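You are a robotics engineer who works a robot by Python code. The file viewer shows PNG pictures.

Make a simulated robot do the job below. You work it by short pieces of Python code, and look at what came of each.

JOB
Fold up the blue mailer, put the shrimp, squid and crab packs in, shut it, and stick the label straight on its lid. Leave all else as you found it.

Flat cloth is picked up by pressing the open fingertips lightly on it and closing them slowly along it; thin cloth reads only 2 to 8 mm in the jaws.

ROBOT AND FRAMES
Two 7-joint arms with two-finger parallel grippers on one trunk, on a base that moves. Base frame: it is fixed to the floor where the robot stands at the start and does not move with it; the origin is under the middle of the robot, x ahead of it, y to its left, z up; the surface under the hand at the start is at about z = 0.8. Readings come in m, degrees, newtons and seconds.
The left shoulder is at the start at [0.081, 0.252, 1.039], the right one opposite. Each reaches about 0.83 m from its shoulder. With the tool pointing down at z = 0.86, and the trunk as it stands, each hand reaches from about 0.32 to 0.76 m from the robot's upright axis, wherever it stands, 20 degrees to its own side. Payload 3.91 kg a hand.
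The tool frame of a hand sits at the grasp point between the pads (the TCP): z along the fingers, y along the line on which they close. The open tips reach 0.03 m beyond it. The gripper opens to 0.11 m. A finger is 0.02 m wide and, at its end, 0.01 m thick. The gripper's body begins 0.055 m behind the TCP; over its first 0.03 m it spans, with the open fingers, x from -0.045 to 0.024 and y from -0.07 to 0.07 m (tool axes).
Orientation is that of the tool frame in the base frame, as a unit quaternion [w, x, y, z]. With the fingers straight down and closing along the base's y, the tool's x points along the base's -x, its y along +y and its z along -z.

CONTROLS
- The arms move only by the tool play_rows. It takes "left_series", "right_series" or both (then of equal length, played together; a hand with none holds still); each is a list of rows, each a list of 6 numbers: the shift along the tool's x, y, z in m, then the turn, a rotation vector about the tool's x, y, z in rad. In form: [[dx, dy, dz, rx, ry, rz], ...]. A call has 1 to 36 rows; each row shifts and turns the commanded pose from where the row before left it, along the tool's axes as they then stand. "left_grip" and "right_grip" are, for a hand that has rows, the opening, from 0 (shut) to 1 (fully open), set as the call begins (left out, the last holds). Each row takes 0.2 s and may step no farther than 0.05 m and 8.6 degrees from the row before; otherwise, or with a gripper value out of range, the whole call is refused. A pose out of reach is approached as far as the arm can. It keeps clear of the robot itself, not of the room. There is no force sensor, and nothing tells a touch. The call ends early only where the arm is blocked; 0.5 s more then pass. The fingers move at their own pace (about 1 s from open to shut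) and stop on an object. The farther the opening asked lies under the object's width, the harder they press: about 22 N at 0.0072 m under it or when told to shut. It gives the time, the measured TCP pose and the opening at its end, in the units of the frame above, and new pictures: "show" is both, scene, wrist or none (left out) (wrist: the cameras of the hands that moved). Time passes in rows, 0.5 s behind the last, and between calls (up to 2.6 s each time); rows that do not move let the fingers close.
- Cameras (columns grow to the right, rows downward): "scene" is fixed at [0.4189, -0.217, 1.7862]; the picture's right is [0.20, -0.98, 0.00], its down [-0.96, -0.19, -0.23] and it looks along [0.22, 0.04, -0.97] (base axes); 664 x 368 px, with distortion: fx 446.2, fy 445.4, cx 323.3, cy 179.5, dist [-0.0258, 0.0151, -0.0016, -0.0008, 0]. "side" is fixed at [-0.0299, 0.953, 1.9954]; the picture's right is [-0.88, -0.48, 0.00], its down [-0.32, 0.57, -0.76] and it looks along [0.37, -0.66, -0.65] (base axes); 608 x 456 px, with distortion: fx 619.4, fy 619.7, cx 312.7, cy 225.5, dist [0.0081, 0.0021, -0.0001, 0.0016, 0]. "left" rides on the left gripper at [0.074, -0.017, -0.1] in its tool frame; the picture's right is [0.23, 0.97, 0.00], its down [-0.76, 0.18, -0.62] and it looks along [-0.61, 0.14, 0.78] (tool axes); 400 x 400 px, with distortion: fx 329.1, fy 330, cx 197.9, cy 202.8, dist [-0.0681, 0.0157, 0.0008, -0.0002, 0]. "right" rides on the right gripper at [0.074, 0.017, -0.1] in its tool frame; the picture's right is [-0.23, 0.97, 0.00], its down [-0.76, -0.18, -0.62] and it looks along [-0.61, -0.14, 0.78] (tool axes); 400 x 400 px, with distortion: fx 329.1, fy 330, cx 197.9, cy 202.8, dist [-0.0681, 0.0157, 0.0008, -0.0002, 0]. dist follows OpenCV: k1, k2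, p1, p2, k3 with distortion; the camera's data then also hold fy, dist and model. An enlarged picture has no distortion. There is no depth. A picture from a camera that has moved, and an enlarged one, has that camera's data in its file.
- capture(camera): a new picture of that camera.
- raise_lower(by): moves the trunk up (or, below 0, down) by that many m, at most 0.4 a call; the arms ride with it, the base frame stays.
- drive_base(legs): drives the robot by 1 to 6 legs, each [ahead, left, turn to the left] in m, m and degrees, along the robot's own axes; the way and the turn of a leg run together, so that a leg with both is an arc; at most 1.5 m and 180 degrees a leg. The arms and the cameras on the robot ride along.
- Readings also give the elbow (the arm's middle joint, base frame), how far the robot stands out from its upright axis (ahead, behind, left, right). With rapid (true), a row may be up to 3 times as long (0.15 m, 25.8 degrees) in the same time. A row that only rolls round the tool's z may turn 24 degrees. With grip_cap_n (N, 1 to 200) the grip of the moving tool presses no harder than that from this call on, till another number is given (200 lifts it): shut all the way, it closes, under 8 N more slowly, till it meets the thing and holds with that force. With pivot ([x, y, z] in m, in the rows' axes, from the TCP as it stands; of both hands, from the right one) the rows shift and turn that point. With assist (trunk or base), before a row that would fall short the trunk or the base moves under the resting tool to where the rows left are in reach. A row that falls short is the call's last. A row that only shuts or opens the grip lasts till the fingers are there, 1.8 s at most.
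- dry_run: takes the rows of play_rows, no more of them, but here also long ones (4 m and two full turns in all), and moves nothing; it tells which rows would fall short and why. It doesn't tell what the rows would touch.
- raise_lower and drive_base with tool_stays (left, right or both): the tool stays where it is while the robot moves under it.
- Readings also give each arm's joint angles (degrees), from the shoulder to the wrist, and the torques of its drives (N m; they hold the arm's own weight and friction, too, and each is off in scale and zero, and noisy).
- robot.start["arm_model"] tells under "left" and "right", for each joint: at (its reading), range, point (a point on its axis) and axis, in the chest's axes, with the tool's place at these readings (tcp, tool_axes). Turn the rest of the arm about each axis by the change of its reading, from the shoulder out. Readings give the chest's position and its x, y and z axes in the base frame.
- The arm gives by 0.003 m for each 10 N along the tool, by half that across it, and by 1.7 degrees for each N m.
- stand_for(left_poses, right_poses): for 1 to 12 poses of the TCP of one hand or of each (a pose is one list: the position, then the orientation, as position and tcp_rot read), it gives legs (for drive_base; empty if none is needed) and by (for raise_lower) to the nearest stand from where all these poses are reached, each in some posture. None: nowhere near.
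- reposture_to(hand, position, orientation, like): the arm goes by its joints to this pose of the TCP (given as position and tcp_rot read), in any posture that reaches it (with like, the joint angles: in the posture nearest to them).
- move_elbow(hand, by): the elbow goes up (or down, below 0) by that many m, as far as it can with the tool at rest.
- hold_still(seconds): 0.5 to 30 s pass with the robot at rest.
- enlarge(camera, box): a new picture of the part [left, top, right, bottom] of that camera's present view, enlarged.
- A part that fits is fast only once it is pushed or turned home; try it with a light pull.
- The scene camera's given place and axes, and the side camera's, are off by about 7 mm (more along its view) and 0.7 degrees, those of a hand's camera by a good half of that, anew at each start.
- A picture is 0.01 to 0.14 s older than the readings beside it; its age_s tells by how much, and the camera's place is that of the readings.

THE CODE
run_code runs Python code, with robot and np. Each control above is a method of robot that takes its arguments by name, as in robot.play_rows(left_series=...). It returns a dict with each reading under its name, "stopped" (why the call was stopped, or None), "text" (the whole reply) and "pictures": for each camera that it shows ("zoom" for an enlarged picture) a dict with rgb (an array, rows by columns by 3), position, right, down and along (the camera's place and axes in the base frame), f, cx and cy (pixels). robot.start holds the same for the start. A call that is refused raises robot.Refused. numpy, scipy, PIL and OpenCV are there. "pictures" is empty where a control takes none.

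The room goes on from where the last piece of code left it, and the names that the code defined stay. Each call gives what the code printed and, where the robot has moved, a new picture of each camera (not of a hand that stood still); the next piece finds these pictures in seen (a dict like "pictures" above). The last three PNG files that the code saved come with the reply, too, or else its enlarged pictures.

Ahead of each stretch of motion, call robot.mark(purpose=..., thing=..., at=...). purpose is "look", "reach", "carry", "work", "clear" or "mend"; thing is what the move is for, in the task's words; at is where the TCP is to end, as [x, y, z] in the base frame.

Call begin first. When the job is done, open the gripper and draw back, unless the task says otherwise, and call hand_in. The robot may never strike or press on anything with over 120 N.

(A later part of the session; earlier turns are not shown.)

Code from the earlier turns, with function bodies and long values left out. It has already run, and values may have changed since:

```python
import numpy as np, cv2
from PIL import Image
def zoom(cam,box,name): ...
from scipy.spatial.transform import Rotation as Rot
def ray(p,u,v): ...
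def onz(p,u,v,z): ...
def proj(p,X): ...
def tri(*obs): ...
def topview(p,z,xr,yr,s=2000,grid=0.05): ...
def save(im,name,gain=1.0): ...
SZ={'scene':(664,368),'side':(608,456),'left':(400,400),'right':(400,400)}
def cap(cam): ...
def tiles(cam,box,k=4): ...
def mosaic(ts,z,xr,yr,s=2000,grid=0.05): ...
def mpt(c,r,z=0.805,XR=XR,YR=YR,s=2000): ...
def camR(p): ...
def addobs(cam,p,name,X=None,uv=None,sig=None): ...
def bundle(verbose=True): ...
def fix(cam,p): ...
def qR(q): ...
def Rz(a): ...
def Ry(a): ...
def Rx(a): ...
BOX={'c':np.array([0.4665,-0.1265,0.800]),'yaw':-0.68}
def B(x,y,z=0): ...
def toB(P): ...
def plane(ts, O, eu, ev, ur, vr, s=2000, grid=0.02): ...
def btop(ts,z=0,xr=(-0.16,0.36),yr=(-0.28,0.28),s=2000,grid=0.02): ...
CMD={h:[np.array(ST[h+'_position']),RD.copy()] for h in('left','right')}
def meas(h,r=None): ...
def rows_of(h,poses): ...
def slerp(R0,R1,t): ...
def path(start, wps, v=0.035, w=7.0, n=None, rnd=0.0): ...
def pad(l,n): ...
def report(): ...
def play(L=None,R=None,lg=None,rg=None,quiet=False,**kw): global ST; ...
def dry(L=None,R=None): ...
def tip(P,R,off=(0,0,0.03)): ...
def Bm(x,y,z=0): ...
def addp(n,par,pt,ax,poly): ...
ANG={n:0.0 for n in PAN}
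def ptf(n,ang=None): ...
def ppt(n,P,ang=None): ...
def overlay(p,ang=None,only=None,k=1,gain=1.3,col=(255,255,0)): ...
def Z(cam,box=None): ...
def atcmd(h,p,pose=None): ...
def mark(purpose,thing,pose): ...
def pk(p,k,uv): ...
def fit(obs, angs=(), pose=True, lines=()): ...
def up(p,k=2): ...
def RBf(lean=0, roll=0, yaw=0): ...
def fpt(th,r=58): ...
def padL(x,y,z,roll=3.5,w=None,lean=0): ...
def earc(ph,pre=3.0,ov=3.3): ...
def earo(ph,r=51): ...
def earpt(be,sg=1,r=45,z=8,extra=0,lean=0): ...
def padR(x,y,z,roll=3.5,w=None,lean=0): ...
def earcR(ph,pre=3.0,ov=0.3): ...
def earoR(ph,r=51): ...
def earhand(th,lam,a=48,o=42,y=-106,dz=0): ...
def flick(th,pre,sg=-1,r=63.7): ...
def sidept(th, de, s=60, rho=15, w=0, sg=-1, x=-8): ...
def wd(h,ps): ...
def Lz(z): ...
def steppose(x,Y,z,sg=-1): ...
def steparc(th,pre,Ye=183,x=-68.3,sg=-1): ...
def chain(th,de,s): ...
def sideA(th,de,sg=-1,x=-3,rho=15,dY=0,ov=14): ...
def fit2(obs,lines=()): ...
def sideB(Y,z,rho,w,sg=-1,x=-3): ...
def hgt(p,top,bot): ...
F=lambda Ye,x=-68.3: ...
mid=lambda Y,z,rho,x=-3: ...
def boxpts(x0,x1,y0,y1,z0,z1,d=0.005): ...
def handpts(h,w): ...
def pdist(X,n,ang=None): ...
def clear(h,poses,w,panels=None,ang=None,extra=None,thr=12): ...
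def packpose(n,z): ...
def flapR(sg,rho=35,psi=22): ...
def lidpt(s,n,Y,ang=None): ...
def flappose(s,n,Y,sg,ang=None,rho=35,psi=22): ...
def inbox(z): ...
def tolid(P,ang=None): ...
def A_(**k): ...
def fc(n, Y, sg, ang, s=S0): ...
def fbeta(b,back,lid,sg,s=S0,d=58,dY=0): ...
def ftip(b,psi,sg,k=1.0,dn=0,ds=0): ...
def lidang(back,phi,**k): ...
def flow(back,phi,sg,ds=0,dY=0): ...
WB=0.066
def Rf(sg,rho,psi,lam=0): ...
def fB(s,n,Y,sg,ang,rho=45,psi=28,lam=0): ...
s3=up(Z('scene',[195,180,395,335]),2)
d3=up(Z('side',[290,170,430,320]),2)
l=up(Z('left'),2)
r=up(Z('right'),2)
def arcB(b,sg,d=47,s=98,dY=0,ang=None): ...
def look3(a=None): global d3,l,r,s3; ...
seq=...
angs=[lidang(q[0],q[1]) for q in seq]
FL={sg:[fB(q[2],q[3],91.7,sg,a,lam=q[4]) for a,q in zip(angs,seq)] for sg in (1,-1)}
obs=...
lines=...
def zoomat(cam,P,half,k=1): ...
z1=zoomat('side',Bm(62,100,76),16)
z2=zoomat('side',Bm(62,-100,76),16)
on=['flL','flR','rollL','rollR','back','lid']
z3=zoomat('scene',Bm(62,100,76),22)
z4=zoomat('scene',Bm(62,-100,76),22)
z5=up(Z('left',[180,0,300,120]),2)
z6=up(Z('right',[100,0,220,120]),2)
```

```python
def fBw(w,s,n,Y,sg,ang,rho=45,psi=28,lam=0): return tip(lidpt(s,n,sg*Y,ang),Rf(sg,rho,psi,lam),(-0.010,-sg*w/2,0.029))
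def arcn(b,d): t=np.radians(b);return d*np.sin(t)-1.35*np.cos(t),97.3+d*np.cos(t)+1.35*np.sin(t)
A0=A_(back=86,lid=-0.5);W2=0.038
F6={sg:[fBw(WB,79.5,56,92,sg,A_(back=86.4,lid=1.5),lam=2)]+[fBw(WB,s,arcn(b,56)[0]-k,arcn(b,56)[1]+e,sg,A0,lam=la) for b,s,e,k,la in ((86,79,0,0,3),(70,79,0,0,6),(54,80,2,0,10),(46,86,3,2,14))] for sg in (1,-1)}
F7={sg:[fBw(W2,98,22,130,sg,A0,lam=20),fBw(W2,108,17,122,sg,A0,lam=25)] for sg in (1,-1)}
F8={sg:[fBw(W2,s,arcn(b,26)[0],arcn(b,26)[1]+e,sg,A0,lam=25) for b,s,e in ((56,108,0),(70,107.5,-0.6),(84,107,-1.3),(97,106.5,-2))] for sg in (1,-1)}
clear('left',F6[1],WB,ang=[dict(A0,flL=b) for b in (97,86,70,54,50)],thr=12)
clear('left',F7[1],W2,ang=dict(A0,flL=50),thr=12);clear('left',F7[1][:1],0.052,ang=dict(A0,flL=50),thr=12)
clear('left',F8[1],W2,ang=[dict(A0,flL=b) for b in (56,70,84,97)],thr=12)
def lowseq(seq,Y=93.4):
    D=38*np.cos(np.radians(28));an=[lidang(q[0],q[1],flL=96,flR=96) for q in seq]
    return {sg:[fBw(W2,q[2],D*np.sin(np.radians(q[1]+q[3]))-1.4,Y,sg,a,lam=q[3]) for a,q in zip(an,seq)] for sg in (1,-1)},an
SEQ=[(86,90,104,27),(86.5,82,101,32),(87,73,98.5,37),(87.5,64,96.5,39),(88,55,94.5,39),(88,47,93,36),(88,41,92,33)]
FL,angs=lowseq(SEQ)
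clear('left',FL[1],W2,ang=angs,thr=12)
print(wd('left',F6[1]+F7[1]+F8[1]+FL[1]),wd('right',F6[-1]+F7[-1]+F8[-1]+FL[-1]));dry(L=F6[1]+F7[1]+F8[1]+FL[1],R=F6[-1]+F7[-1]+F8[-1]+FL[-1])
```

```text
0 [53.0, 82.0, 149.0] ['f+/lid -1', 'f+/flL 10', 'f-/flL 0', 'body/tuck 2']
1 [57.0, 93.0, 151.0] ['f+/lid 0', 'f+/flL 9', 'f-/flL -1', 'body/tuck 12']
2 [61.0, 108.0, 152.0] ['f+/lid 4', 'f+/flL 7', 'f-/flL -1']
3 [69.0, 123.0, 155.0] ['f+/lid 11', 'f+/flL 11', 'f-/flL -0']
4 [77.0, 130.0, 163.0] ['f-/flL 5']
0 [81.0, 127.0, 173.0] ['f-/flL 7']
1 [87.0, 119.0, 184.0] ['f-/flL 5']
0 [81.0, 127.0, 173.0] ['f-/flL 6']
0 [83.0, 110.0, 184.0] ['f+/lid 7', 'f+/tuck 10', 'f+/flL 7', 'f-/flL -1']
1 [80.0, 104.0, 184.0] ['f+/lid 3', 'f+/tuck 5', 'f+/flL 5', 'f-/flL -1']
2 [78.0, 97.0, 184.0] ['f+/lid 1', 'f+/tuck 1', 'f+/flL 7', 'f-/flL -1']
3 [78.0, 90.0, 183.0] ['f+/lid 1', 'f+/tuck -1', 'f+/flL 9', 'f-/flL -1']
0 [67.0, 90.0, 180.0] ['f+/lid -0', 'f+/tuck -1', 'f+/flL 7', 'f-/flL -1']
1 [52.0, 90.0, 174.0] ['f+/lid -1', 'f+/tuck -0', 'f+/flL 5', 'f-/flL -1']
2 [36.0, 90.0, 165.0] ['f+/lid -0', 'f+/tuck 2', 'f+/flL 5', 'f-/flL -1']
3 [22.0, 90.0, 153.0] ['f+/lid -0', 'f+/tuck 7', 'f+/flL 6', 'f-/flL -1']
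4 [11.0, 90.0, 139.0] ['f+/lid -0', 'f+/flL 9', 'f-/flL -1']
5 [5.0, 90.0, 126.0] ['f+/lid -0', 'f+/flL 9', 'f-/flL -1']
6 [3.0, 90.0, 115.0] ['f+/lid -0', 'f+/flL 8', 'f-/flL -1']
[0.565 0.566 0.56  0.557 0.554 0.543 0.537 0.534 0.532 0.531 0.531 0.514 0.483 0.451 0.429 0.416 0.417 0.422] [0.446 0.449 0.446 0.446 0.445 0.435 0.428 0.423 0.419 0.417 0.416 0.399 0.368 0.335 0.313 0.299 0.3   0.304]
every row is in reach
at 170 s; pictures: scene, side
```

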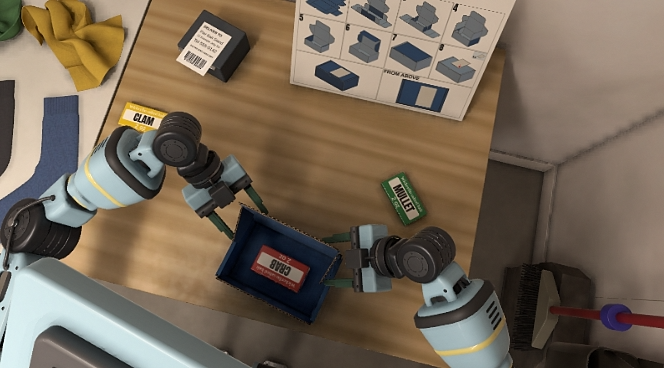

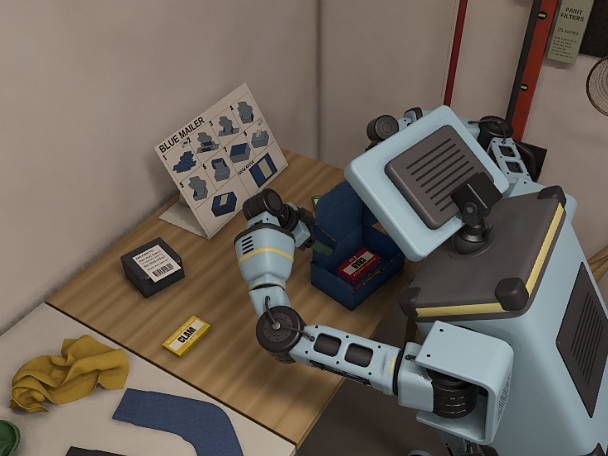

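```python
mark('mend','side flaps of the lid',F7[1][-1])
play(L=F6[1],R=F6[-1],quiet=True)
play(L=F7[1],R=F7[-1],lg=W2/0.11,rg=W2/0.11)
ANG.update(back=86,lid=-0.5,flL=50,flR=50)
look3()
```

```text
t 172.5
left p [ 0.5548 -0.0153  1.0092] meas-cmd mm [ 0.3  0.8 -1.2] deg [-0.2 -0.2  0. ] w 0.0382 
   q [119.9, 17.0, -63.0, 77.9, 106.9, -85.5, -77.3] tq [20.15, 0.25, 6.32, 0.41, 0.27, 0.6, 0.01] elb [0.4066, 0.3235, 1.033]
right p [ 0.4923 -0.2827  1.0069] meas-cmd mm [ 1.   0.9 -3.5] deg [-0.2 -0.   0.1] w 0.0376 
   q [132.6, 70.7, -80.7, 107.4, 122.2, -75.7, -75.3] tq [15.07, -1.29, 8.67, -0.49, 0.37, 0.77, -0.04] elb [0.2146, -0.557, 1.0691]
at 172 s; pictures: scene, right, left, side, a.png, b.png, c.png
```

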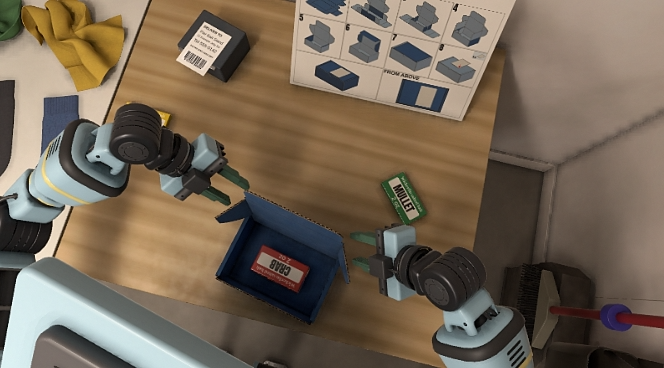

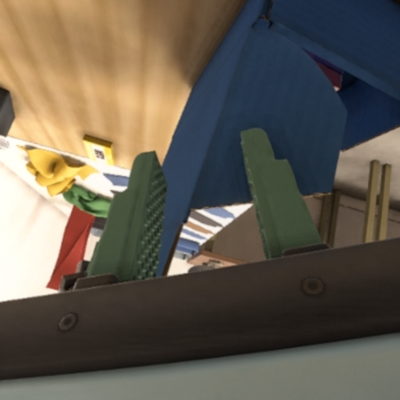

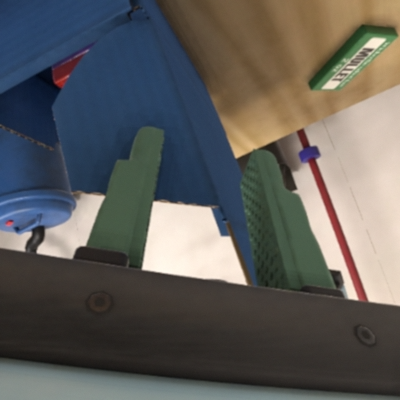

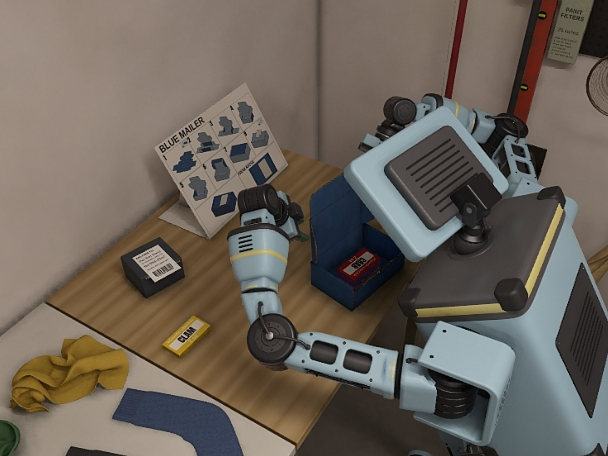

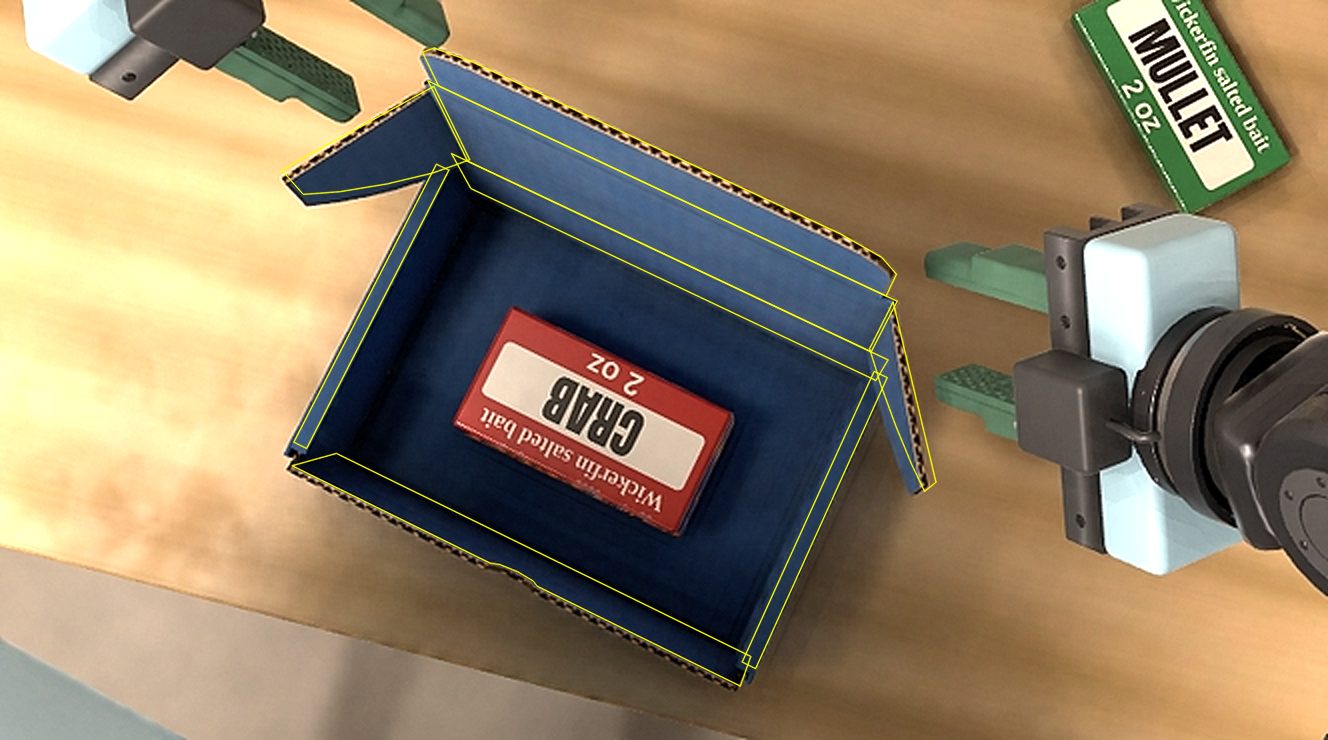

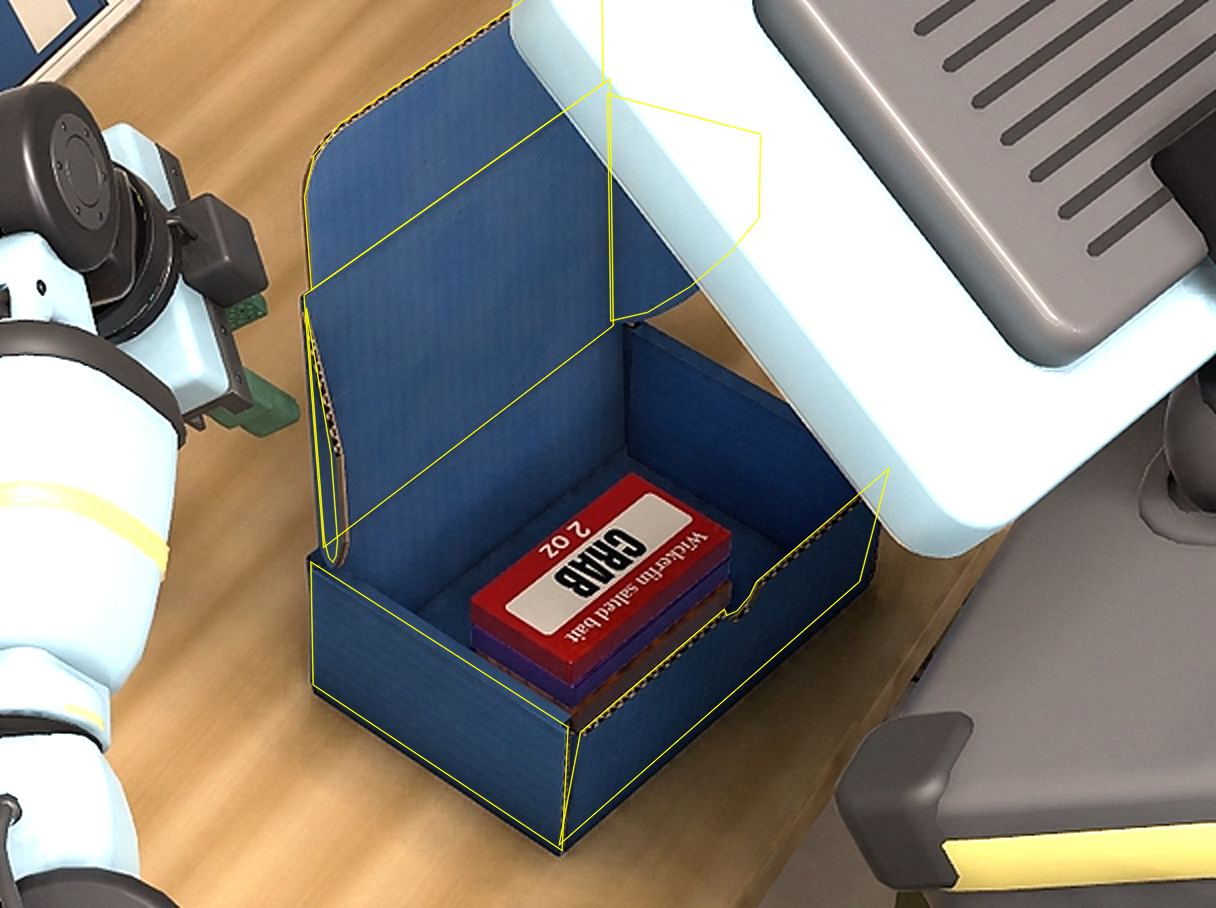

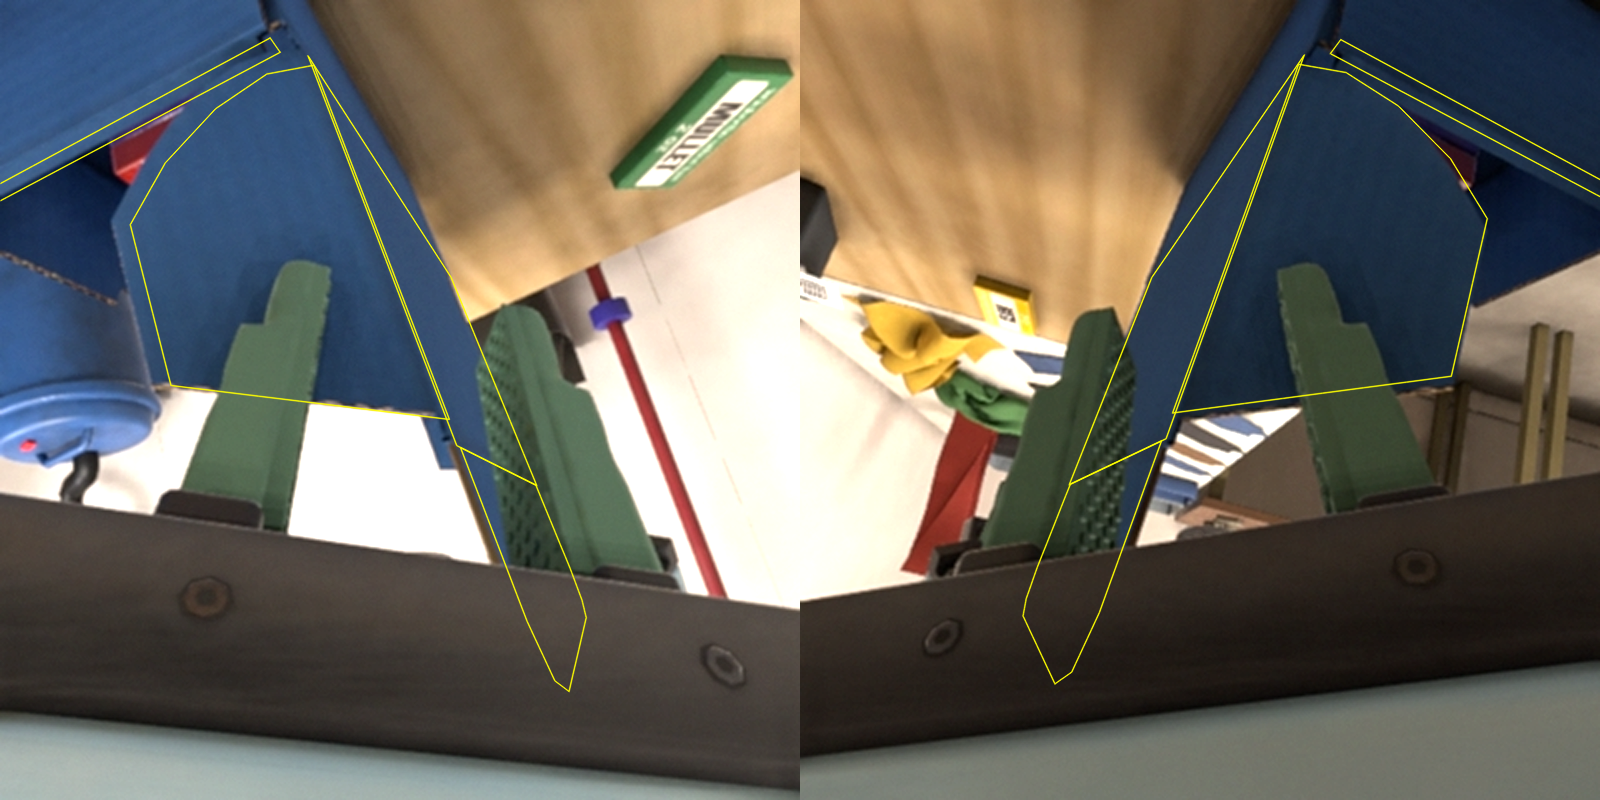

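```python
mark('work','side flaps of the lid',F8[1][-1])
play(L=F8[1],R=F8[-1])
ANG.update(flL=96,flR=96)
look3()
```

```text
t 173.7
left p [ 0.5396 -0.0403  1.0087] meas-cmd mm [ 0.5  1.5 -0.9] deg [ 0.1 -0.1  0.1] w 0.0383 
   q [120.3, 14.6, -63.3, 79.3, 105.7, -84.3, -73.8] tq [20.31, -2.01, 5.69, 2.4, 0.66, 1.35, 0.2] elb [0.4084, 0.3086, 1.0342]
right p [ 0.4888 -0.2561  1.0093] meas-cmd mm [-0.2 -2.3 -0.3] deg [-0.3  0.   0.3] w 0.0384 
   q [134.8, 68.5, -82.6, 109.9, 121.4, -73.2, -71.1] tq [13.96, -5.96, 8.09, -0.48, 0.78, 1.47, -0.03] elb [0.2284, -0.5526, 1.0734]
at 174 s; pictures: scene, right, left, side, a.png, b.png, c.png
```

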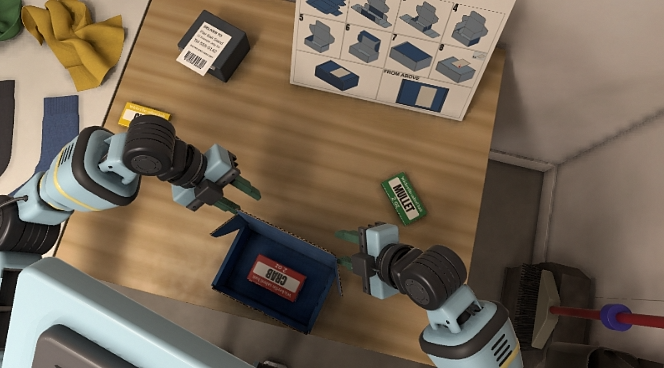

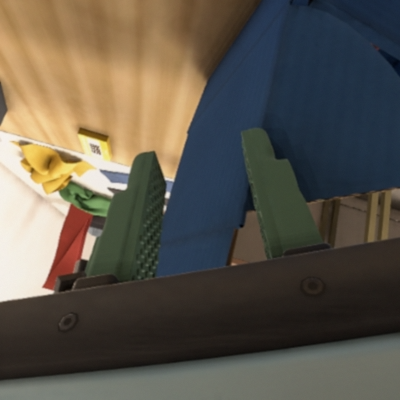

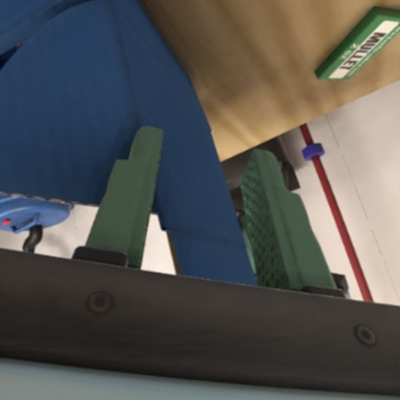

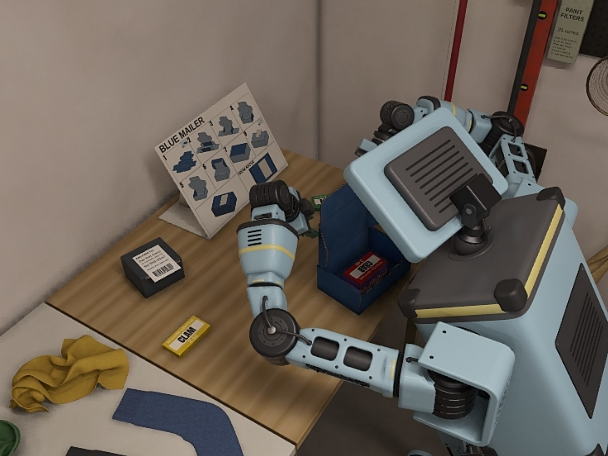

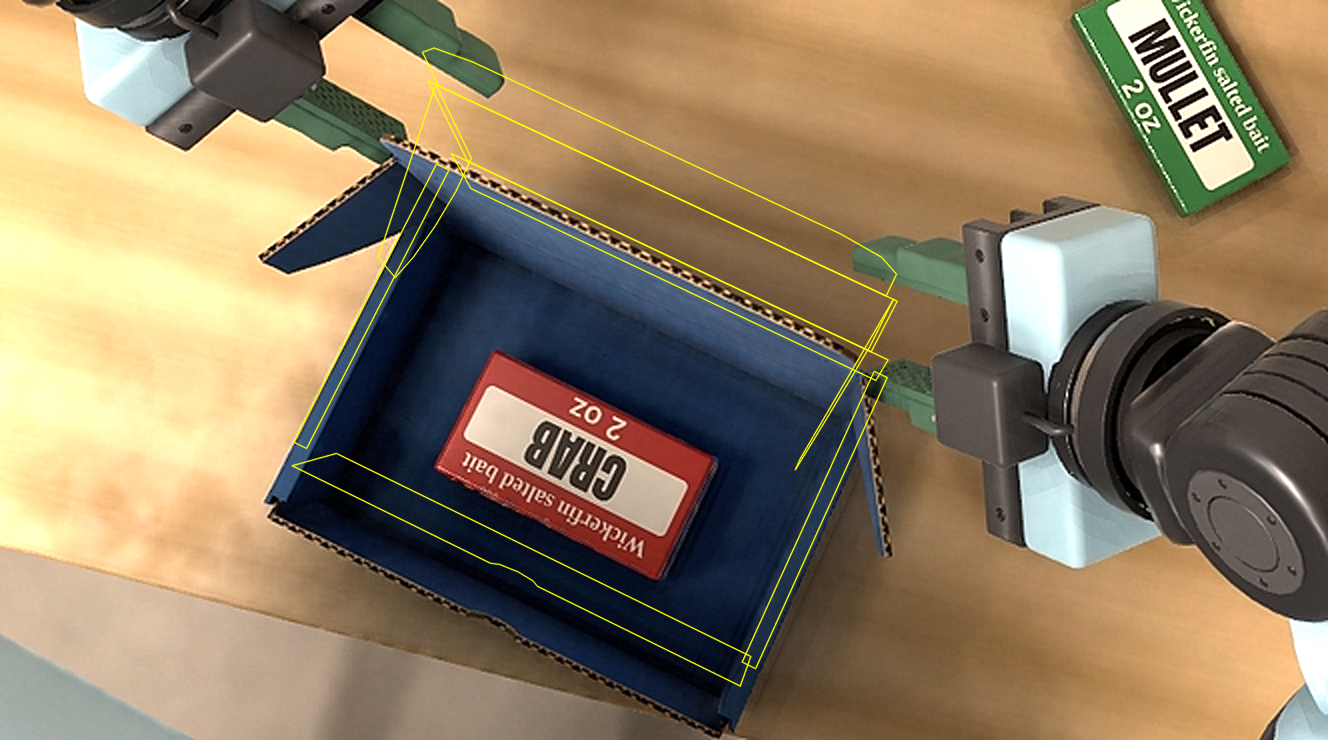

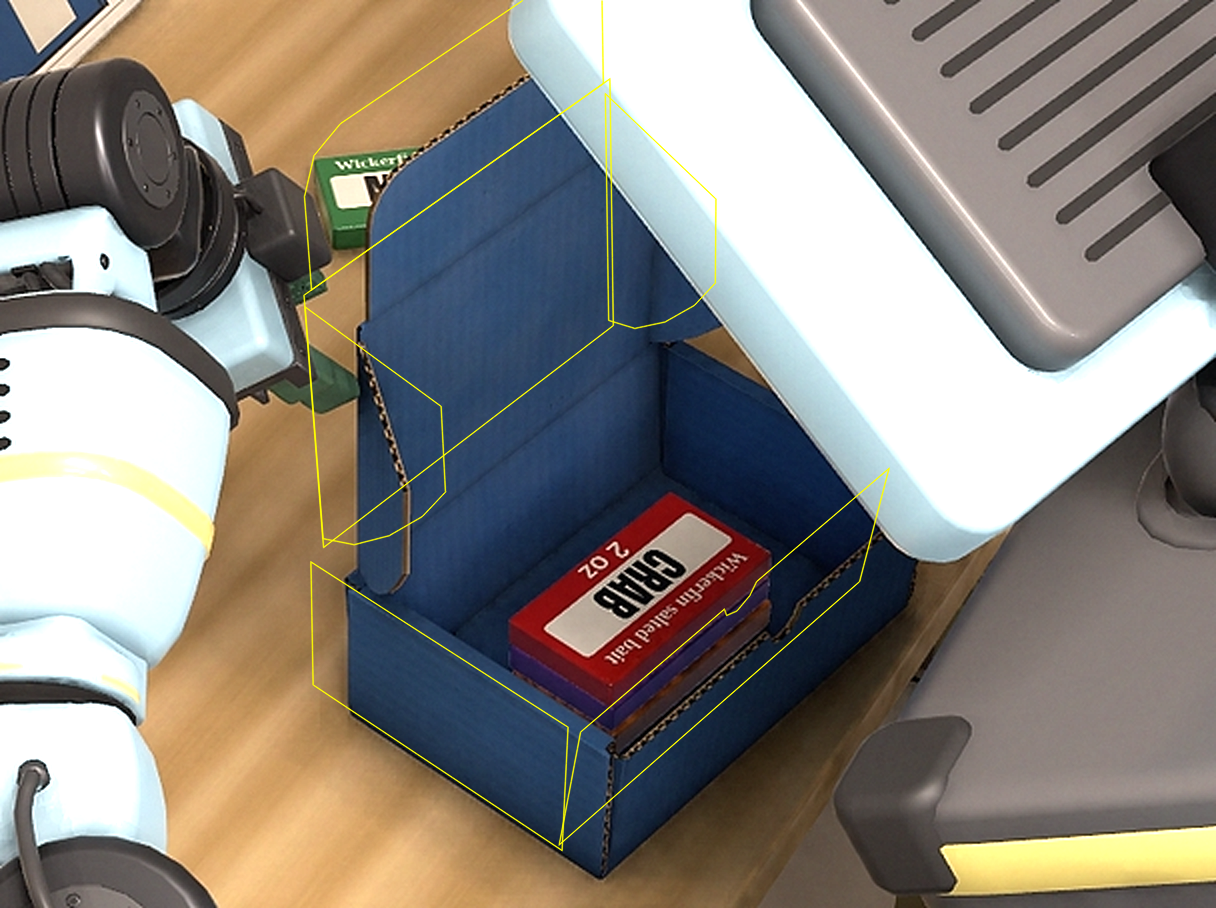

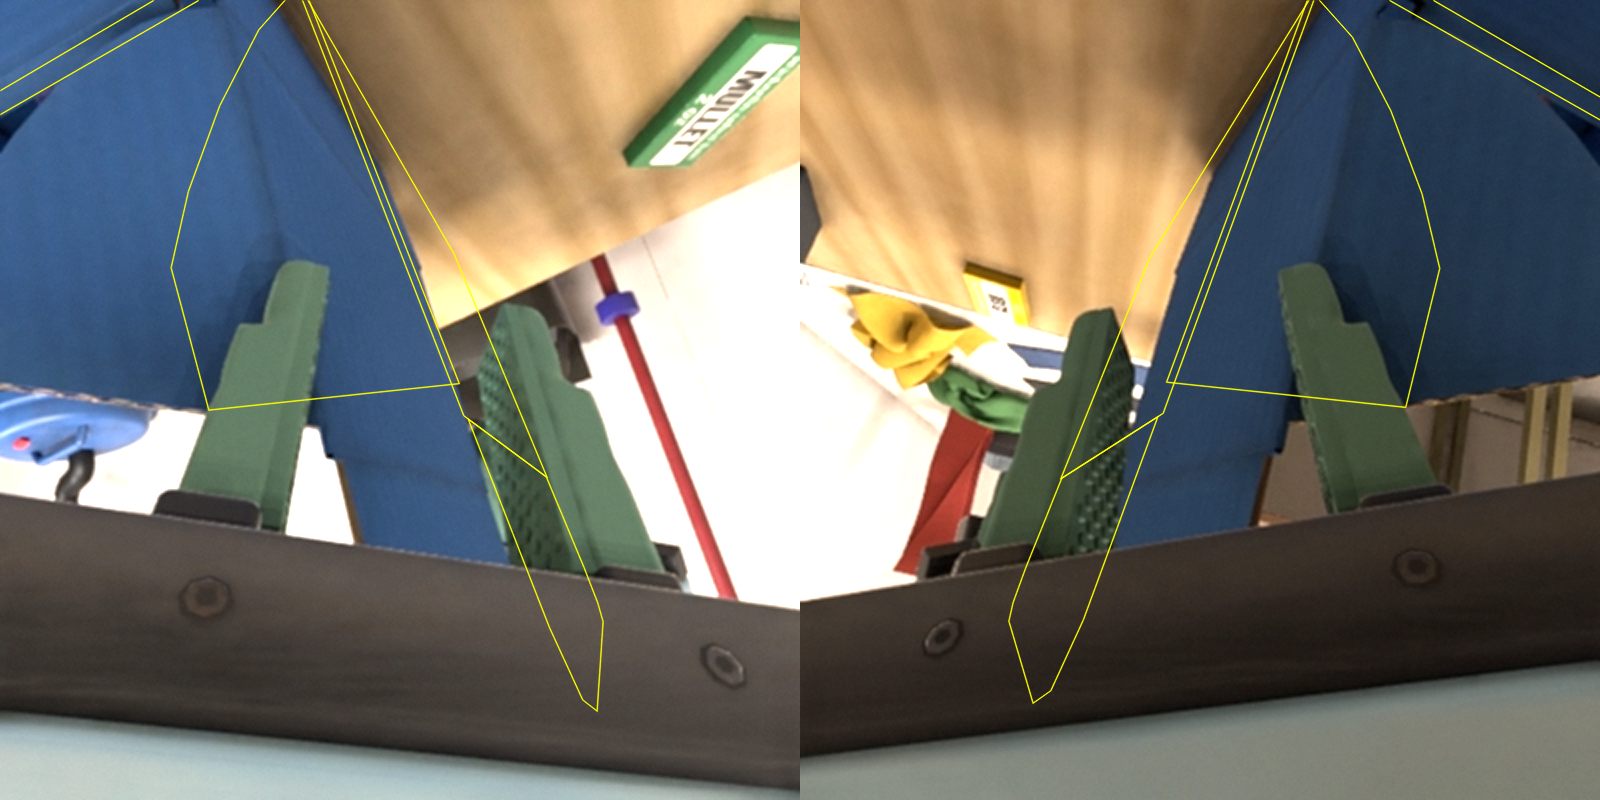

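```python
ANG.update(back=86,lid=2,flL=58,flR=58)
s3=up(Z('scene',[185,190,385,345]),2);save(s3['rgb'],'a.png',1.7)
save(d3['rgb'],'b.png',2.2)
```

```text
at 174 s; pictures: a.png, b.png
```

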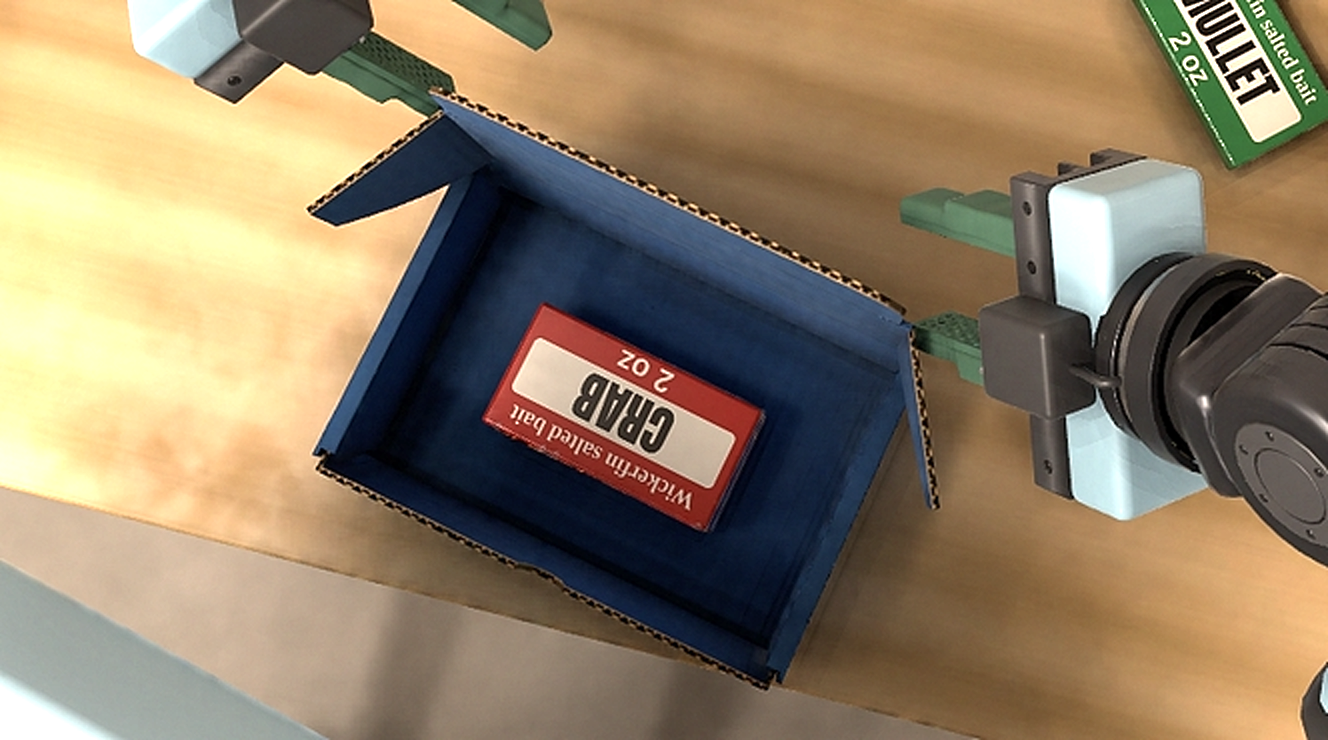

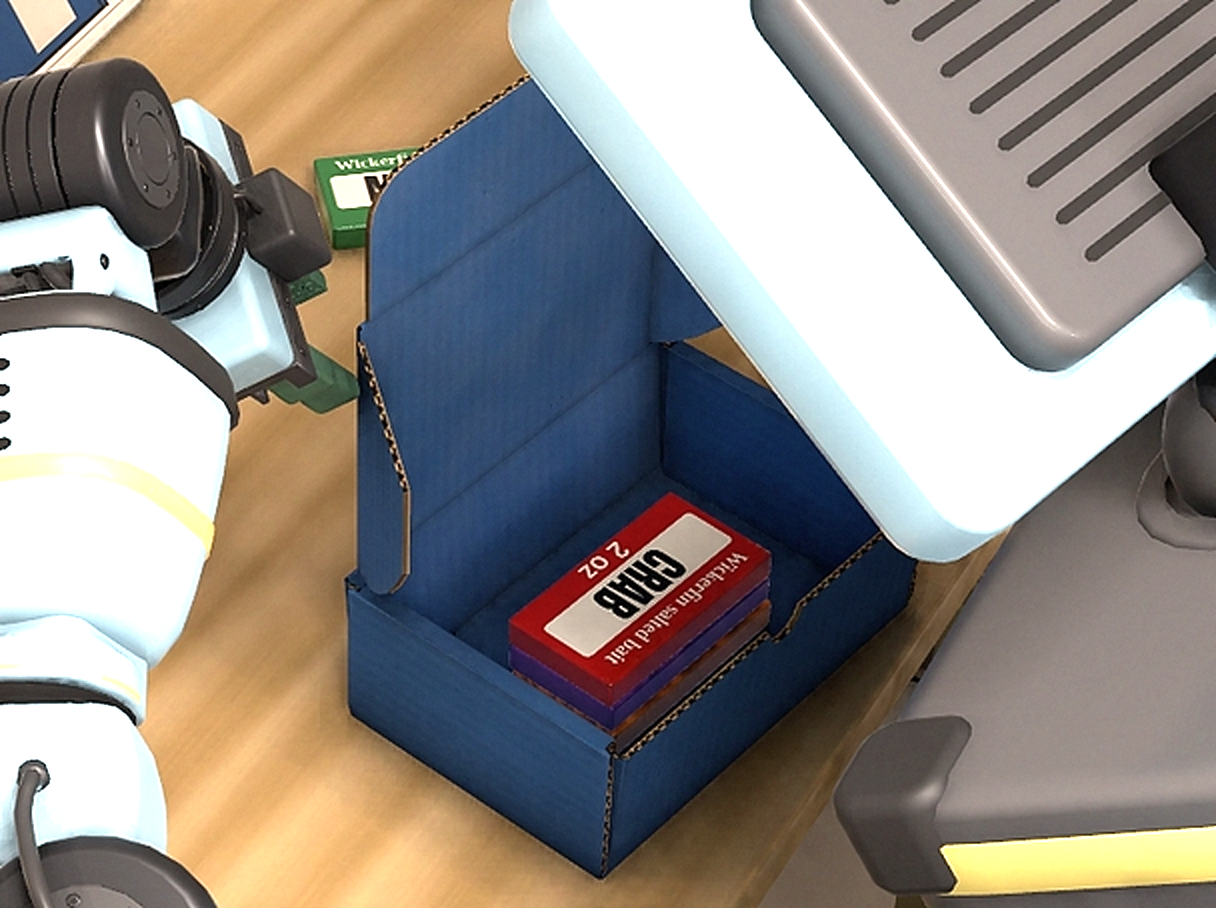

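```python
obs=[(s3,(319,468),'front',(-143.5,105.5,-1.35)),(s3,(767,686),'front',(-143.5,-105.5,-1.35)),(s3,(309,209),'flL',(249,162.7,-1.35)),(s3,(936,508),'flR',(249,-162.7,-1.35)),(s3,(440,114),'flL',(272,97.3,-1.35)),(s3,(913,333),'flR',(272,-97.3,-1.35)),(s3,(334,226),'flL',(204,162.7,0)),
(d3,(603,879),'outL',(-70.5,108.3,-2.7)),(d3,(351,715),'outL',(70.5,108.3,-2.7)),(d3,(612,745),'outL',(-70.5,184.3,-1.35)),(d3,(362,344),'flL',(272,97.3,-1.35)),(d3,(408,488),'flL',(249,162.7,-1.35)),(d3,(408,572),'flL',(204,162.7,-1.35))]
lines=[(s3,(680,200),'tuck',(348.5,-70,-1.35),(348.5,70,-1.35)),(d3,(470,119),'tuck',(348.5,-70,-1.35),(348.5,70,-1.35))]
fit(obs,('front','back','lid','flL','flR'),lines=lines)
for h,sg in (('left',1),('right',-1)):
    P,R=meas(h);print(h,'B',tolid(P+R@np.array([-0.01,-sg*W2/2,0.029])),'A',tolid(P+R@np.array([-0.01,sg*W2/2,0.029])))
def pinch(ang,s=77,w=49,al=30,back=0):
    O,U,V,W=ppt('flL',np.array([[144.3+s,97.3+w,-1.35],[1144.3+s,97.3+w,-1.35],[144.3+s,1097.3+w,-1.35],[144.3+s,97.3+w,998.65]]),ang)
    eu,ev,en=U-O,V-O,W-O;a=np.radians(al)
    z=-(eu*np.cos(a)+ev*np.sin(a));x=-eu*np.sin(a)+ev*np.cos(a);R=np.c_[x,np.cross(z,x),z]
    return (O-z*(0.03+back/1000),R)
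BX={'c':BOX['c'].copy(),'yaw':BOX['yaw']}
for cx,cy,yw in ((0.47,-0.125,-13),(0.50,-0.12,-13),(0.52,-0.11,-8),(0.54,-0.09,-4)):
    BOX['c']=np.array([cx,cy,0.8028]);BOX['yaw']=yw
    ps=[pinch(lidang(86,95,flL=95)),pinch(lidang(88,44,flL=93)),pinch(lidang(88,44,flL=93),back=50)]
    low=min((ps[1][0]+handpts('left',0.003)['cam']@ps[1][1].T)[:,2])
    r_=robot.stand_for(left_poses=[list(p)+list(Rot.from_matrix(R).as_quat()[[3,0,1,2]]) for p,R in ps])
    print(cx,wd('left',ps),'cam z',round(low,3),r_['text'][:200])
BOX.update(c=BX['c'].copy(),yaw=BX['yaw'])
```

```text
box [ 0.4165 -0.1264  0.8028] -12.93 {'front': np.float64(85.7), 'back': np.float64(86.6), 'lid': np.float64(2.8), 'flL': np.float64(57.1), 'flR': np.float64(56.9)} res [-0.  -0.2 -0.  -0.3 -1.5  0.  -1.   0.8  0.1 -0.5 -0.2  0.   1.2 -1.1 -0.1  1.   0.5  0.  -0.4 -0.3 -0.1  0.2  0.   0.   1.4 -0.4  0.9 -1.2  2.2
 -2.3 -0.1 -1.   0.9 -0.3  0.6 -0.7  0.2  0.4 -0.3 -0.9  1. ]
left B [107.3  -4.8  96.2] A [121.8 -35.   78.2]
right B [107.8  -3.7 -94.9] A [122.2 -33.9 -77. ]
0.47 [0.464 0.314 0.278] cam z 0.822 legs: []
by: 0.0
0.5 [0.484 0.329 0.29 ] cam z 0.822 legs: []
by: 0.0
0.52 [0.49  0.341 0.304] cam z 0.822 legs: []
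by: 0.0
0.54 [0.492 0.346 0.31 ] cam z 0.822 legs: []
by: 0.0
at 174 s; pictures: scene, side
```

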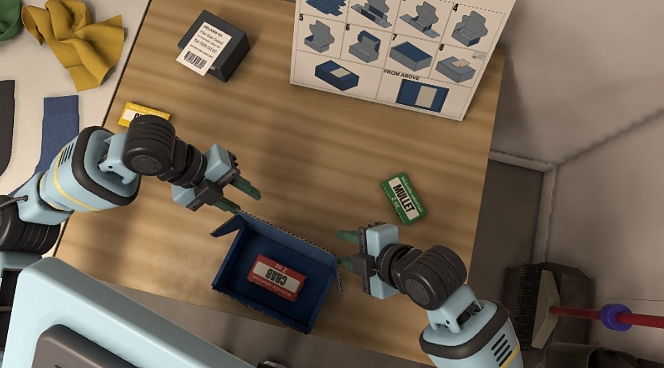

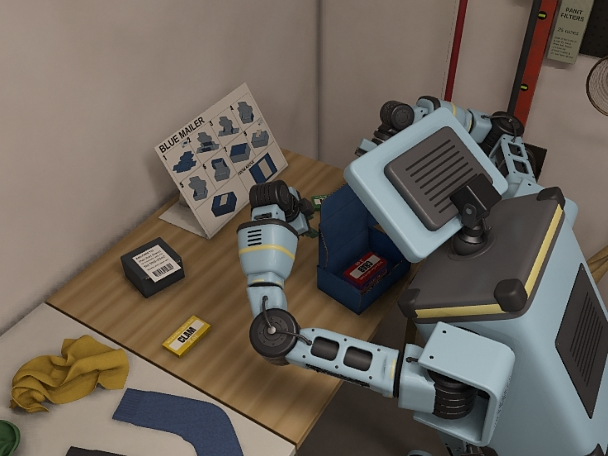

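```python
A0=A_(back=86,lid=-0.5,flL=55,flR=55)
def setbox(c,yaw): BOX['c']=np.array([c[0],c[1],0.8028]);BOX['yaw']=yaw
Lw=[fBw(W2,110,-8,125,1,A0,lam=25),tip(lidpt(150,35,160,A0),slerp(CMD['left'][1],pinch(A0)[1],0.55)),pinch(A0,back=55)]
La=path(CMD['left'],Lw,v=0.028,w=8.2,rnd=0.012);Lb=[pinch(A0,back=b) for b in (38,18,5,0)]
clear('left',La+Lb,W2,ang=A0,thr=12)
Lf=[pinch(dict(A0,flL=b)) for b in (62,70,78,86,94)]
setbox((0.50,-0.12),-10)
Ld=[pinch(dict(A0,flL=94))]
an=[lidang(b,p,flL=94,flR=95) for b,p in ((86,88),(86.5,80),(87,72),(87.5,64),(88,56),(88,49),(88,44))]
Ll=[pinch(a) for a in an];Lx=[pinch(an[-1],back=50)]
clear('left',Ll+Lx,0.003,ang=an+[an[-1]],thr=14)
clear('left',[Ll[-1]]*4,0.003,ang=[dict(an[-1],tuck=t) for t in (60,90,100,108)],panels=['tuck'],thr=25)
setbox(BX['c'],BX['yaw'])
print(len(La),wd('left',La+Lb+Lf+Ld+Ll+Lx));dry(L=La+Lb+Lf+Ld+Ll+Lx)
```

```text
0 [105.0, 103.0, 184.0] ['f-/lid 7', 'f-/flL 6']
1 [109.0, 122.0, 186.0] []
2 [101.0, 129.0, 192.0] []
3 [91.0, 134.0, 199.0] []
4 [82.0, 140.0, 206.0] []
5 [72.0, 146.0, 212.0] []
6 [63.0, 152.0, 218.0] []
7 [53.0, 158.0, 224.0] []
8 [47.0, 157.0, 223.0] []
9 [42.0, 153.0, 218.0] []
10 [36.0, 150.0, 214.0] []
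11 [30.0, 146.0, 210.0] []
12 [25.0, 143.0, 205.0] []
13 [22.0, 141.0, 203.0] []
14 [27.0, 136.0, 188.0] []
15 [34.0, 131.0, 170.0] []
16 [39.0, 127.0, 158.0] []
17 [40.0, 125.0, 154.0] []
0 [23.0, 94.0, 149.0] ['f+/flL 0', 'f-/flL 0']
1 [12.0, 94.0, 141.0] ['f+/flL 0', 'f-/flL 0']
2 [3.0, 94.0, 132.0] ['f+/flL 0', 'f-/flL 0']
3 [-5.0, 94.0, 122.0] ['f+/flL 0', 'f-/flL 0']
4 [-12.0, 94.0, 110.0] ['f+/flL 0', 'f-/flL 0']
5 [-16.0, 94.0, 100.0] ['f+/flL 0', 'f+/rollL 14', 'f+/inL 14', 'f-/flL 0']
6 [-18.0, 94.0, 92.0] ['f+/feL 13', 'f+/flL 0', 'f+/outL 7', 'f+/rollL 6', 'f+/inL 6', 'f-/flL 0', 'f-/rollL 12', 'f-/inL 12']
7 [-66.0, 92.0, 104.0] []
0 [-18.0, 94.0, 92.0] ['f-/tuck 23', 'body/tuck -0']
1 [-18.0, 94.0, 92.0] ['f+/tuck 9', 'f-/tuck 0', 'body/tuck 21']
2 [-18.0, 94.0, 92.0] ['f+/tuck 7', 'f-/tuck -1']
3 [-18.0, 94.0, 92.0] ['f+/tuck 6', 'f-/tuck -0']
14 [0.534 0.534 0.517 0.5   0.484 0.469 0.456 0.443 0.433 0.424 0.416 0.41  0.406 0.404 0.404 0.406 0.407 0.408 0.403 0.402 0.405 0.412 0.422 0.478
 0.447 0.412 0.381 0.356 0.34  0.334 0.334 0.298]
every row is in reach
at 174 s; pictures: scene, side
```

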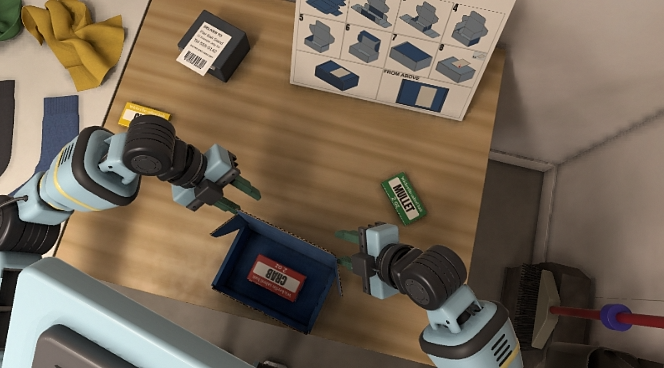

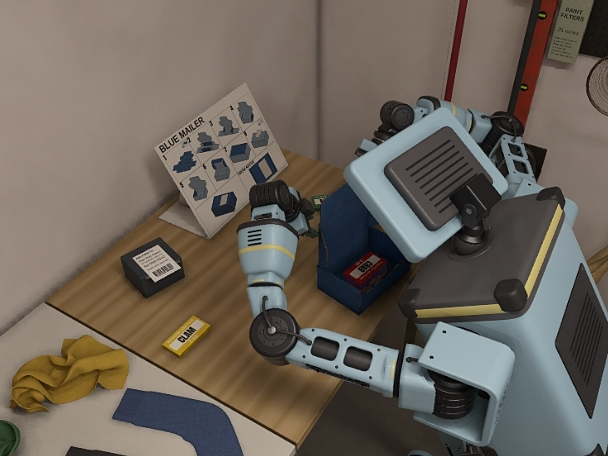

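```python
PIN=dict(s=72,w=50,al=36)
pn=lambda a,back=0:pinch(a,back=back,**PIN)
L0=[fBw(W2,107.5,-8,108,1,A0,lam=25),fBw(W2,110,-8,126,1,A0,lam=25)];R0=[fBw(W2,107.5,-8,108,-1,A0,lam=25),fBw(W2,107,-6,126,-1,A0,lam=25)]
print([tolid(CMD[h][0]+CMD[h][1]@np.array([-0.01,-sg*W2/2,0.029]),A0) for h,sg in (('left',1),('right',-1))])
L0=[fBw(W2,107,1,108,1,A0,lam=25),fBw(W2,110,2,126,1,A0,lam=25)];R0=[fBw(W2,107,1,108,-1,A0,lam=25),fBw(W2,106,3,128,-1,A0,lam=25)]
Lw=[tip(lidpt(140,38,160,A0),slerp(L0[-1][1],pn(A0)[1],0.6)),pn(A0,52)]
La=path(L0[-1],Lw,v=0.028,w=8.3,rnd=0.012)+[pn(A0,b) for b in (32,12,2,0)]
Ra=path(R0[-1],[fB(98,28,142,-1,A0,lam=4),fB(96,33,134,-1,A0,lam=0)],v=0.01,w=5,n=8)
clear('left',L0+La,W2,ang=A0,thr=12);clear('right',R0,W2,ang=A0,thr=12);clear('right',Ra,WB,ang=A0,thr=12)
setbox((0.50,-0.12),-10);a=lidang(88,47,flL=93,flR=93);P,R=pn(a)
clear('left',[(P,R)]*6,0.003,ang=[dict(a,tuck=t) for t in (45,60,75,90,100,108)],panels=['tuck','rollL','front'],thr=12);print('cam',(P+handpts('left',0.003)['cam']@R.T)[:,2].min())
setbox(BX['c'],BX['yaw'])
```

```text
[array([108.3,   3.6,  94.6]), array([108.2,   4.7, -92.3])]
0 [103.0, 105.0, 182.0] ['f-/lid 9', 'f-/flL 6']
1 [102.0, 123.0, 185.0] []
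2 [98.0, 125.0, 187.0] []
3 [90.0, 130.0, 192.0] []
4 [82.0, 136.0, 197.0] ['f-/flL 11']
5 [73.0, 141.0, 202.0] []
6 [65.0, 147.0, 207.0] []
7 [57.0, 153.0, 211.0] []
8 [48.0, 159.0, 215.0] []
9 [42.0, 156.0, 212.0] []
10 [35.0, 153.0, 206.0] []
11 [28.0, 149.0, 201.0] []
12 [21.0, 145.0, 195.0] []
13 [17.0, 144.0, 193.0] []
14 [26.0, 137.0, 176.0] []
15 [34.0, 130.0, 159.0] []
16 [38.0, 127.0, 150.0] []
17 [39.0, 126.0, 149.0] []
0 [103.0, -105.0, 182.0] ['f+/lid 9', 'f+/flR 6']
1 [101.0, -125.0, 181.0] []
0 [100.0, -125.0, 180.0] []
1 [97.0, -127.0, 177.0] []
2 [94.0, -128.0, 175.0] []
3 [92.0, -129.0, 173.0] []
4 [89.0, -131.0, 171.0] []
5 [87.0, -132.0, 168.0] []
6 [83.0, -127.0, 166.0] ['f+/flR 11']
7 [81.0, -124.0, 164.0] ['f+/flR 8']
0 [-14.0, 95.0, 93.0] ['f+/rollL 6', 'f-/rollL 12']
1 [-14.0, 95.0, 93.0] ['f+/rollL 6', 'f-/rollL 12', 'body/tuck 2']
2 [-14.0, 95.0, 93.0] ['f+/rollL 6', 'f-/rollL 12', 'body/tuck 8']
3 [-14.0, 95.0, 93.0] ['f+/rollL 6', 'f-/tuck 10', 'f-/rollL 12']
4 [-14.0, 95.0, 93.0] ['f+/rollL 6', 'f-/tuck 4', 'f-/rollL 12']
5 [-14.0, 95.0, 93.0] ['f+/tuck 10', 'f+/rollL 6', 'f-/tuck 1', 'f-/rollL 12']
cam 0.8148383763347398
at 174 s; pictures: none, as the robot has not moved
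```

```python
mark('mend','left flap of the lid',La[-1])
play(L=L0,R=R0,quiet=True)
play(L=La,R=Ra,rg=WB/0.11)
ANG.update(A0)
look3()
```

```text
t 178.1
left p [0.4745 0.0001 0.9757] meas-cmd mm [ 1.6 -0.2 -1.2] deg [-0.1  0.2  0. ] w 0.0378 
   q [126.7, 27.6, -76.0, 117.3, 79.6, -77.0, 44.2] tq [15.91, 1.26, 6.5, -1.18, -0.5, 0.65, 0.08] elb [0.3892, 0.3777, 1.0642]
right p [ 0.4728 -0.2852  0.9881] meas-cmd mm [-0.4  0.9 -0.2] deg [ 0.2 -0.3  0. ] w 0.0656 
   q [130.6, 67.2, -85.3, 98.1, 137.2, -86.2, -71.1] tq [15.82, -1.65, 8.56, -0.37, 0.77, 0.3, -0.09] elb [0.2343, -0.548, 1.0617]
at 178 s; pictures: scene, right, left, side, a.png, b.png, c.png
```

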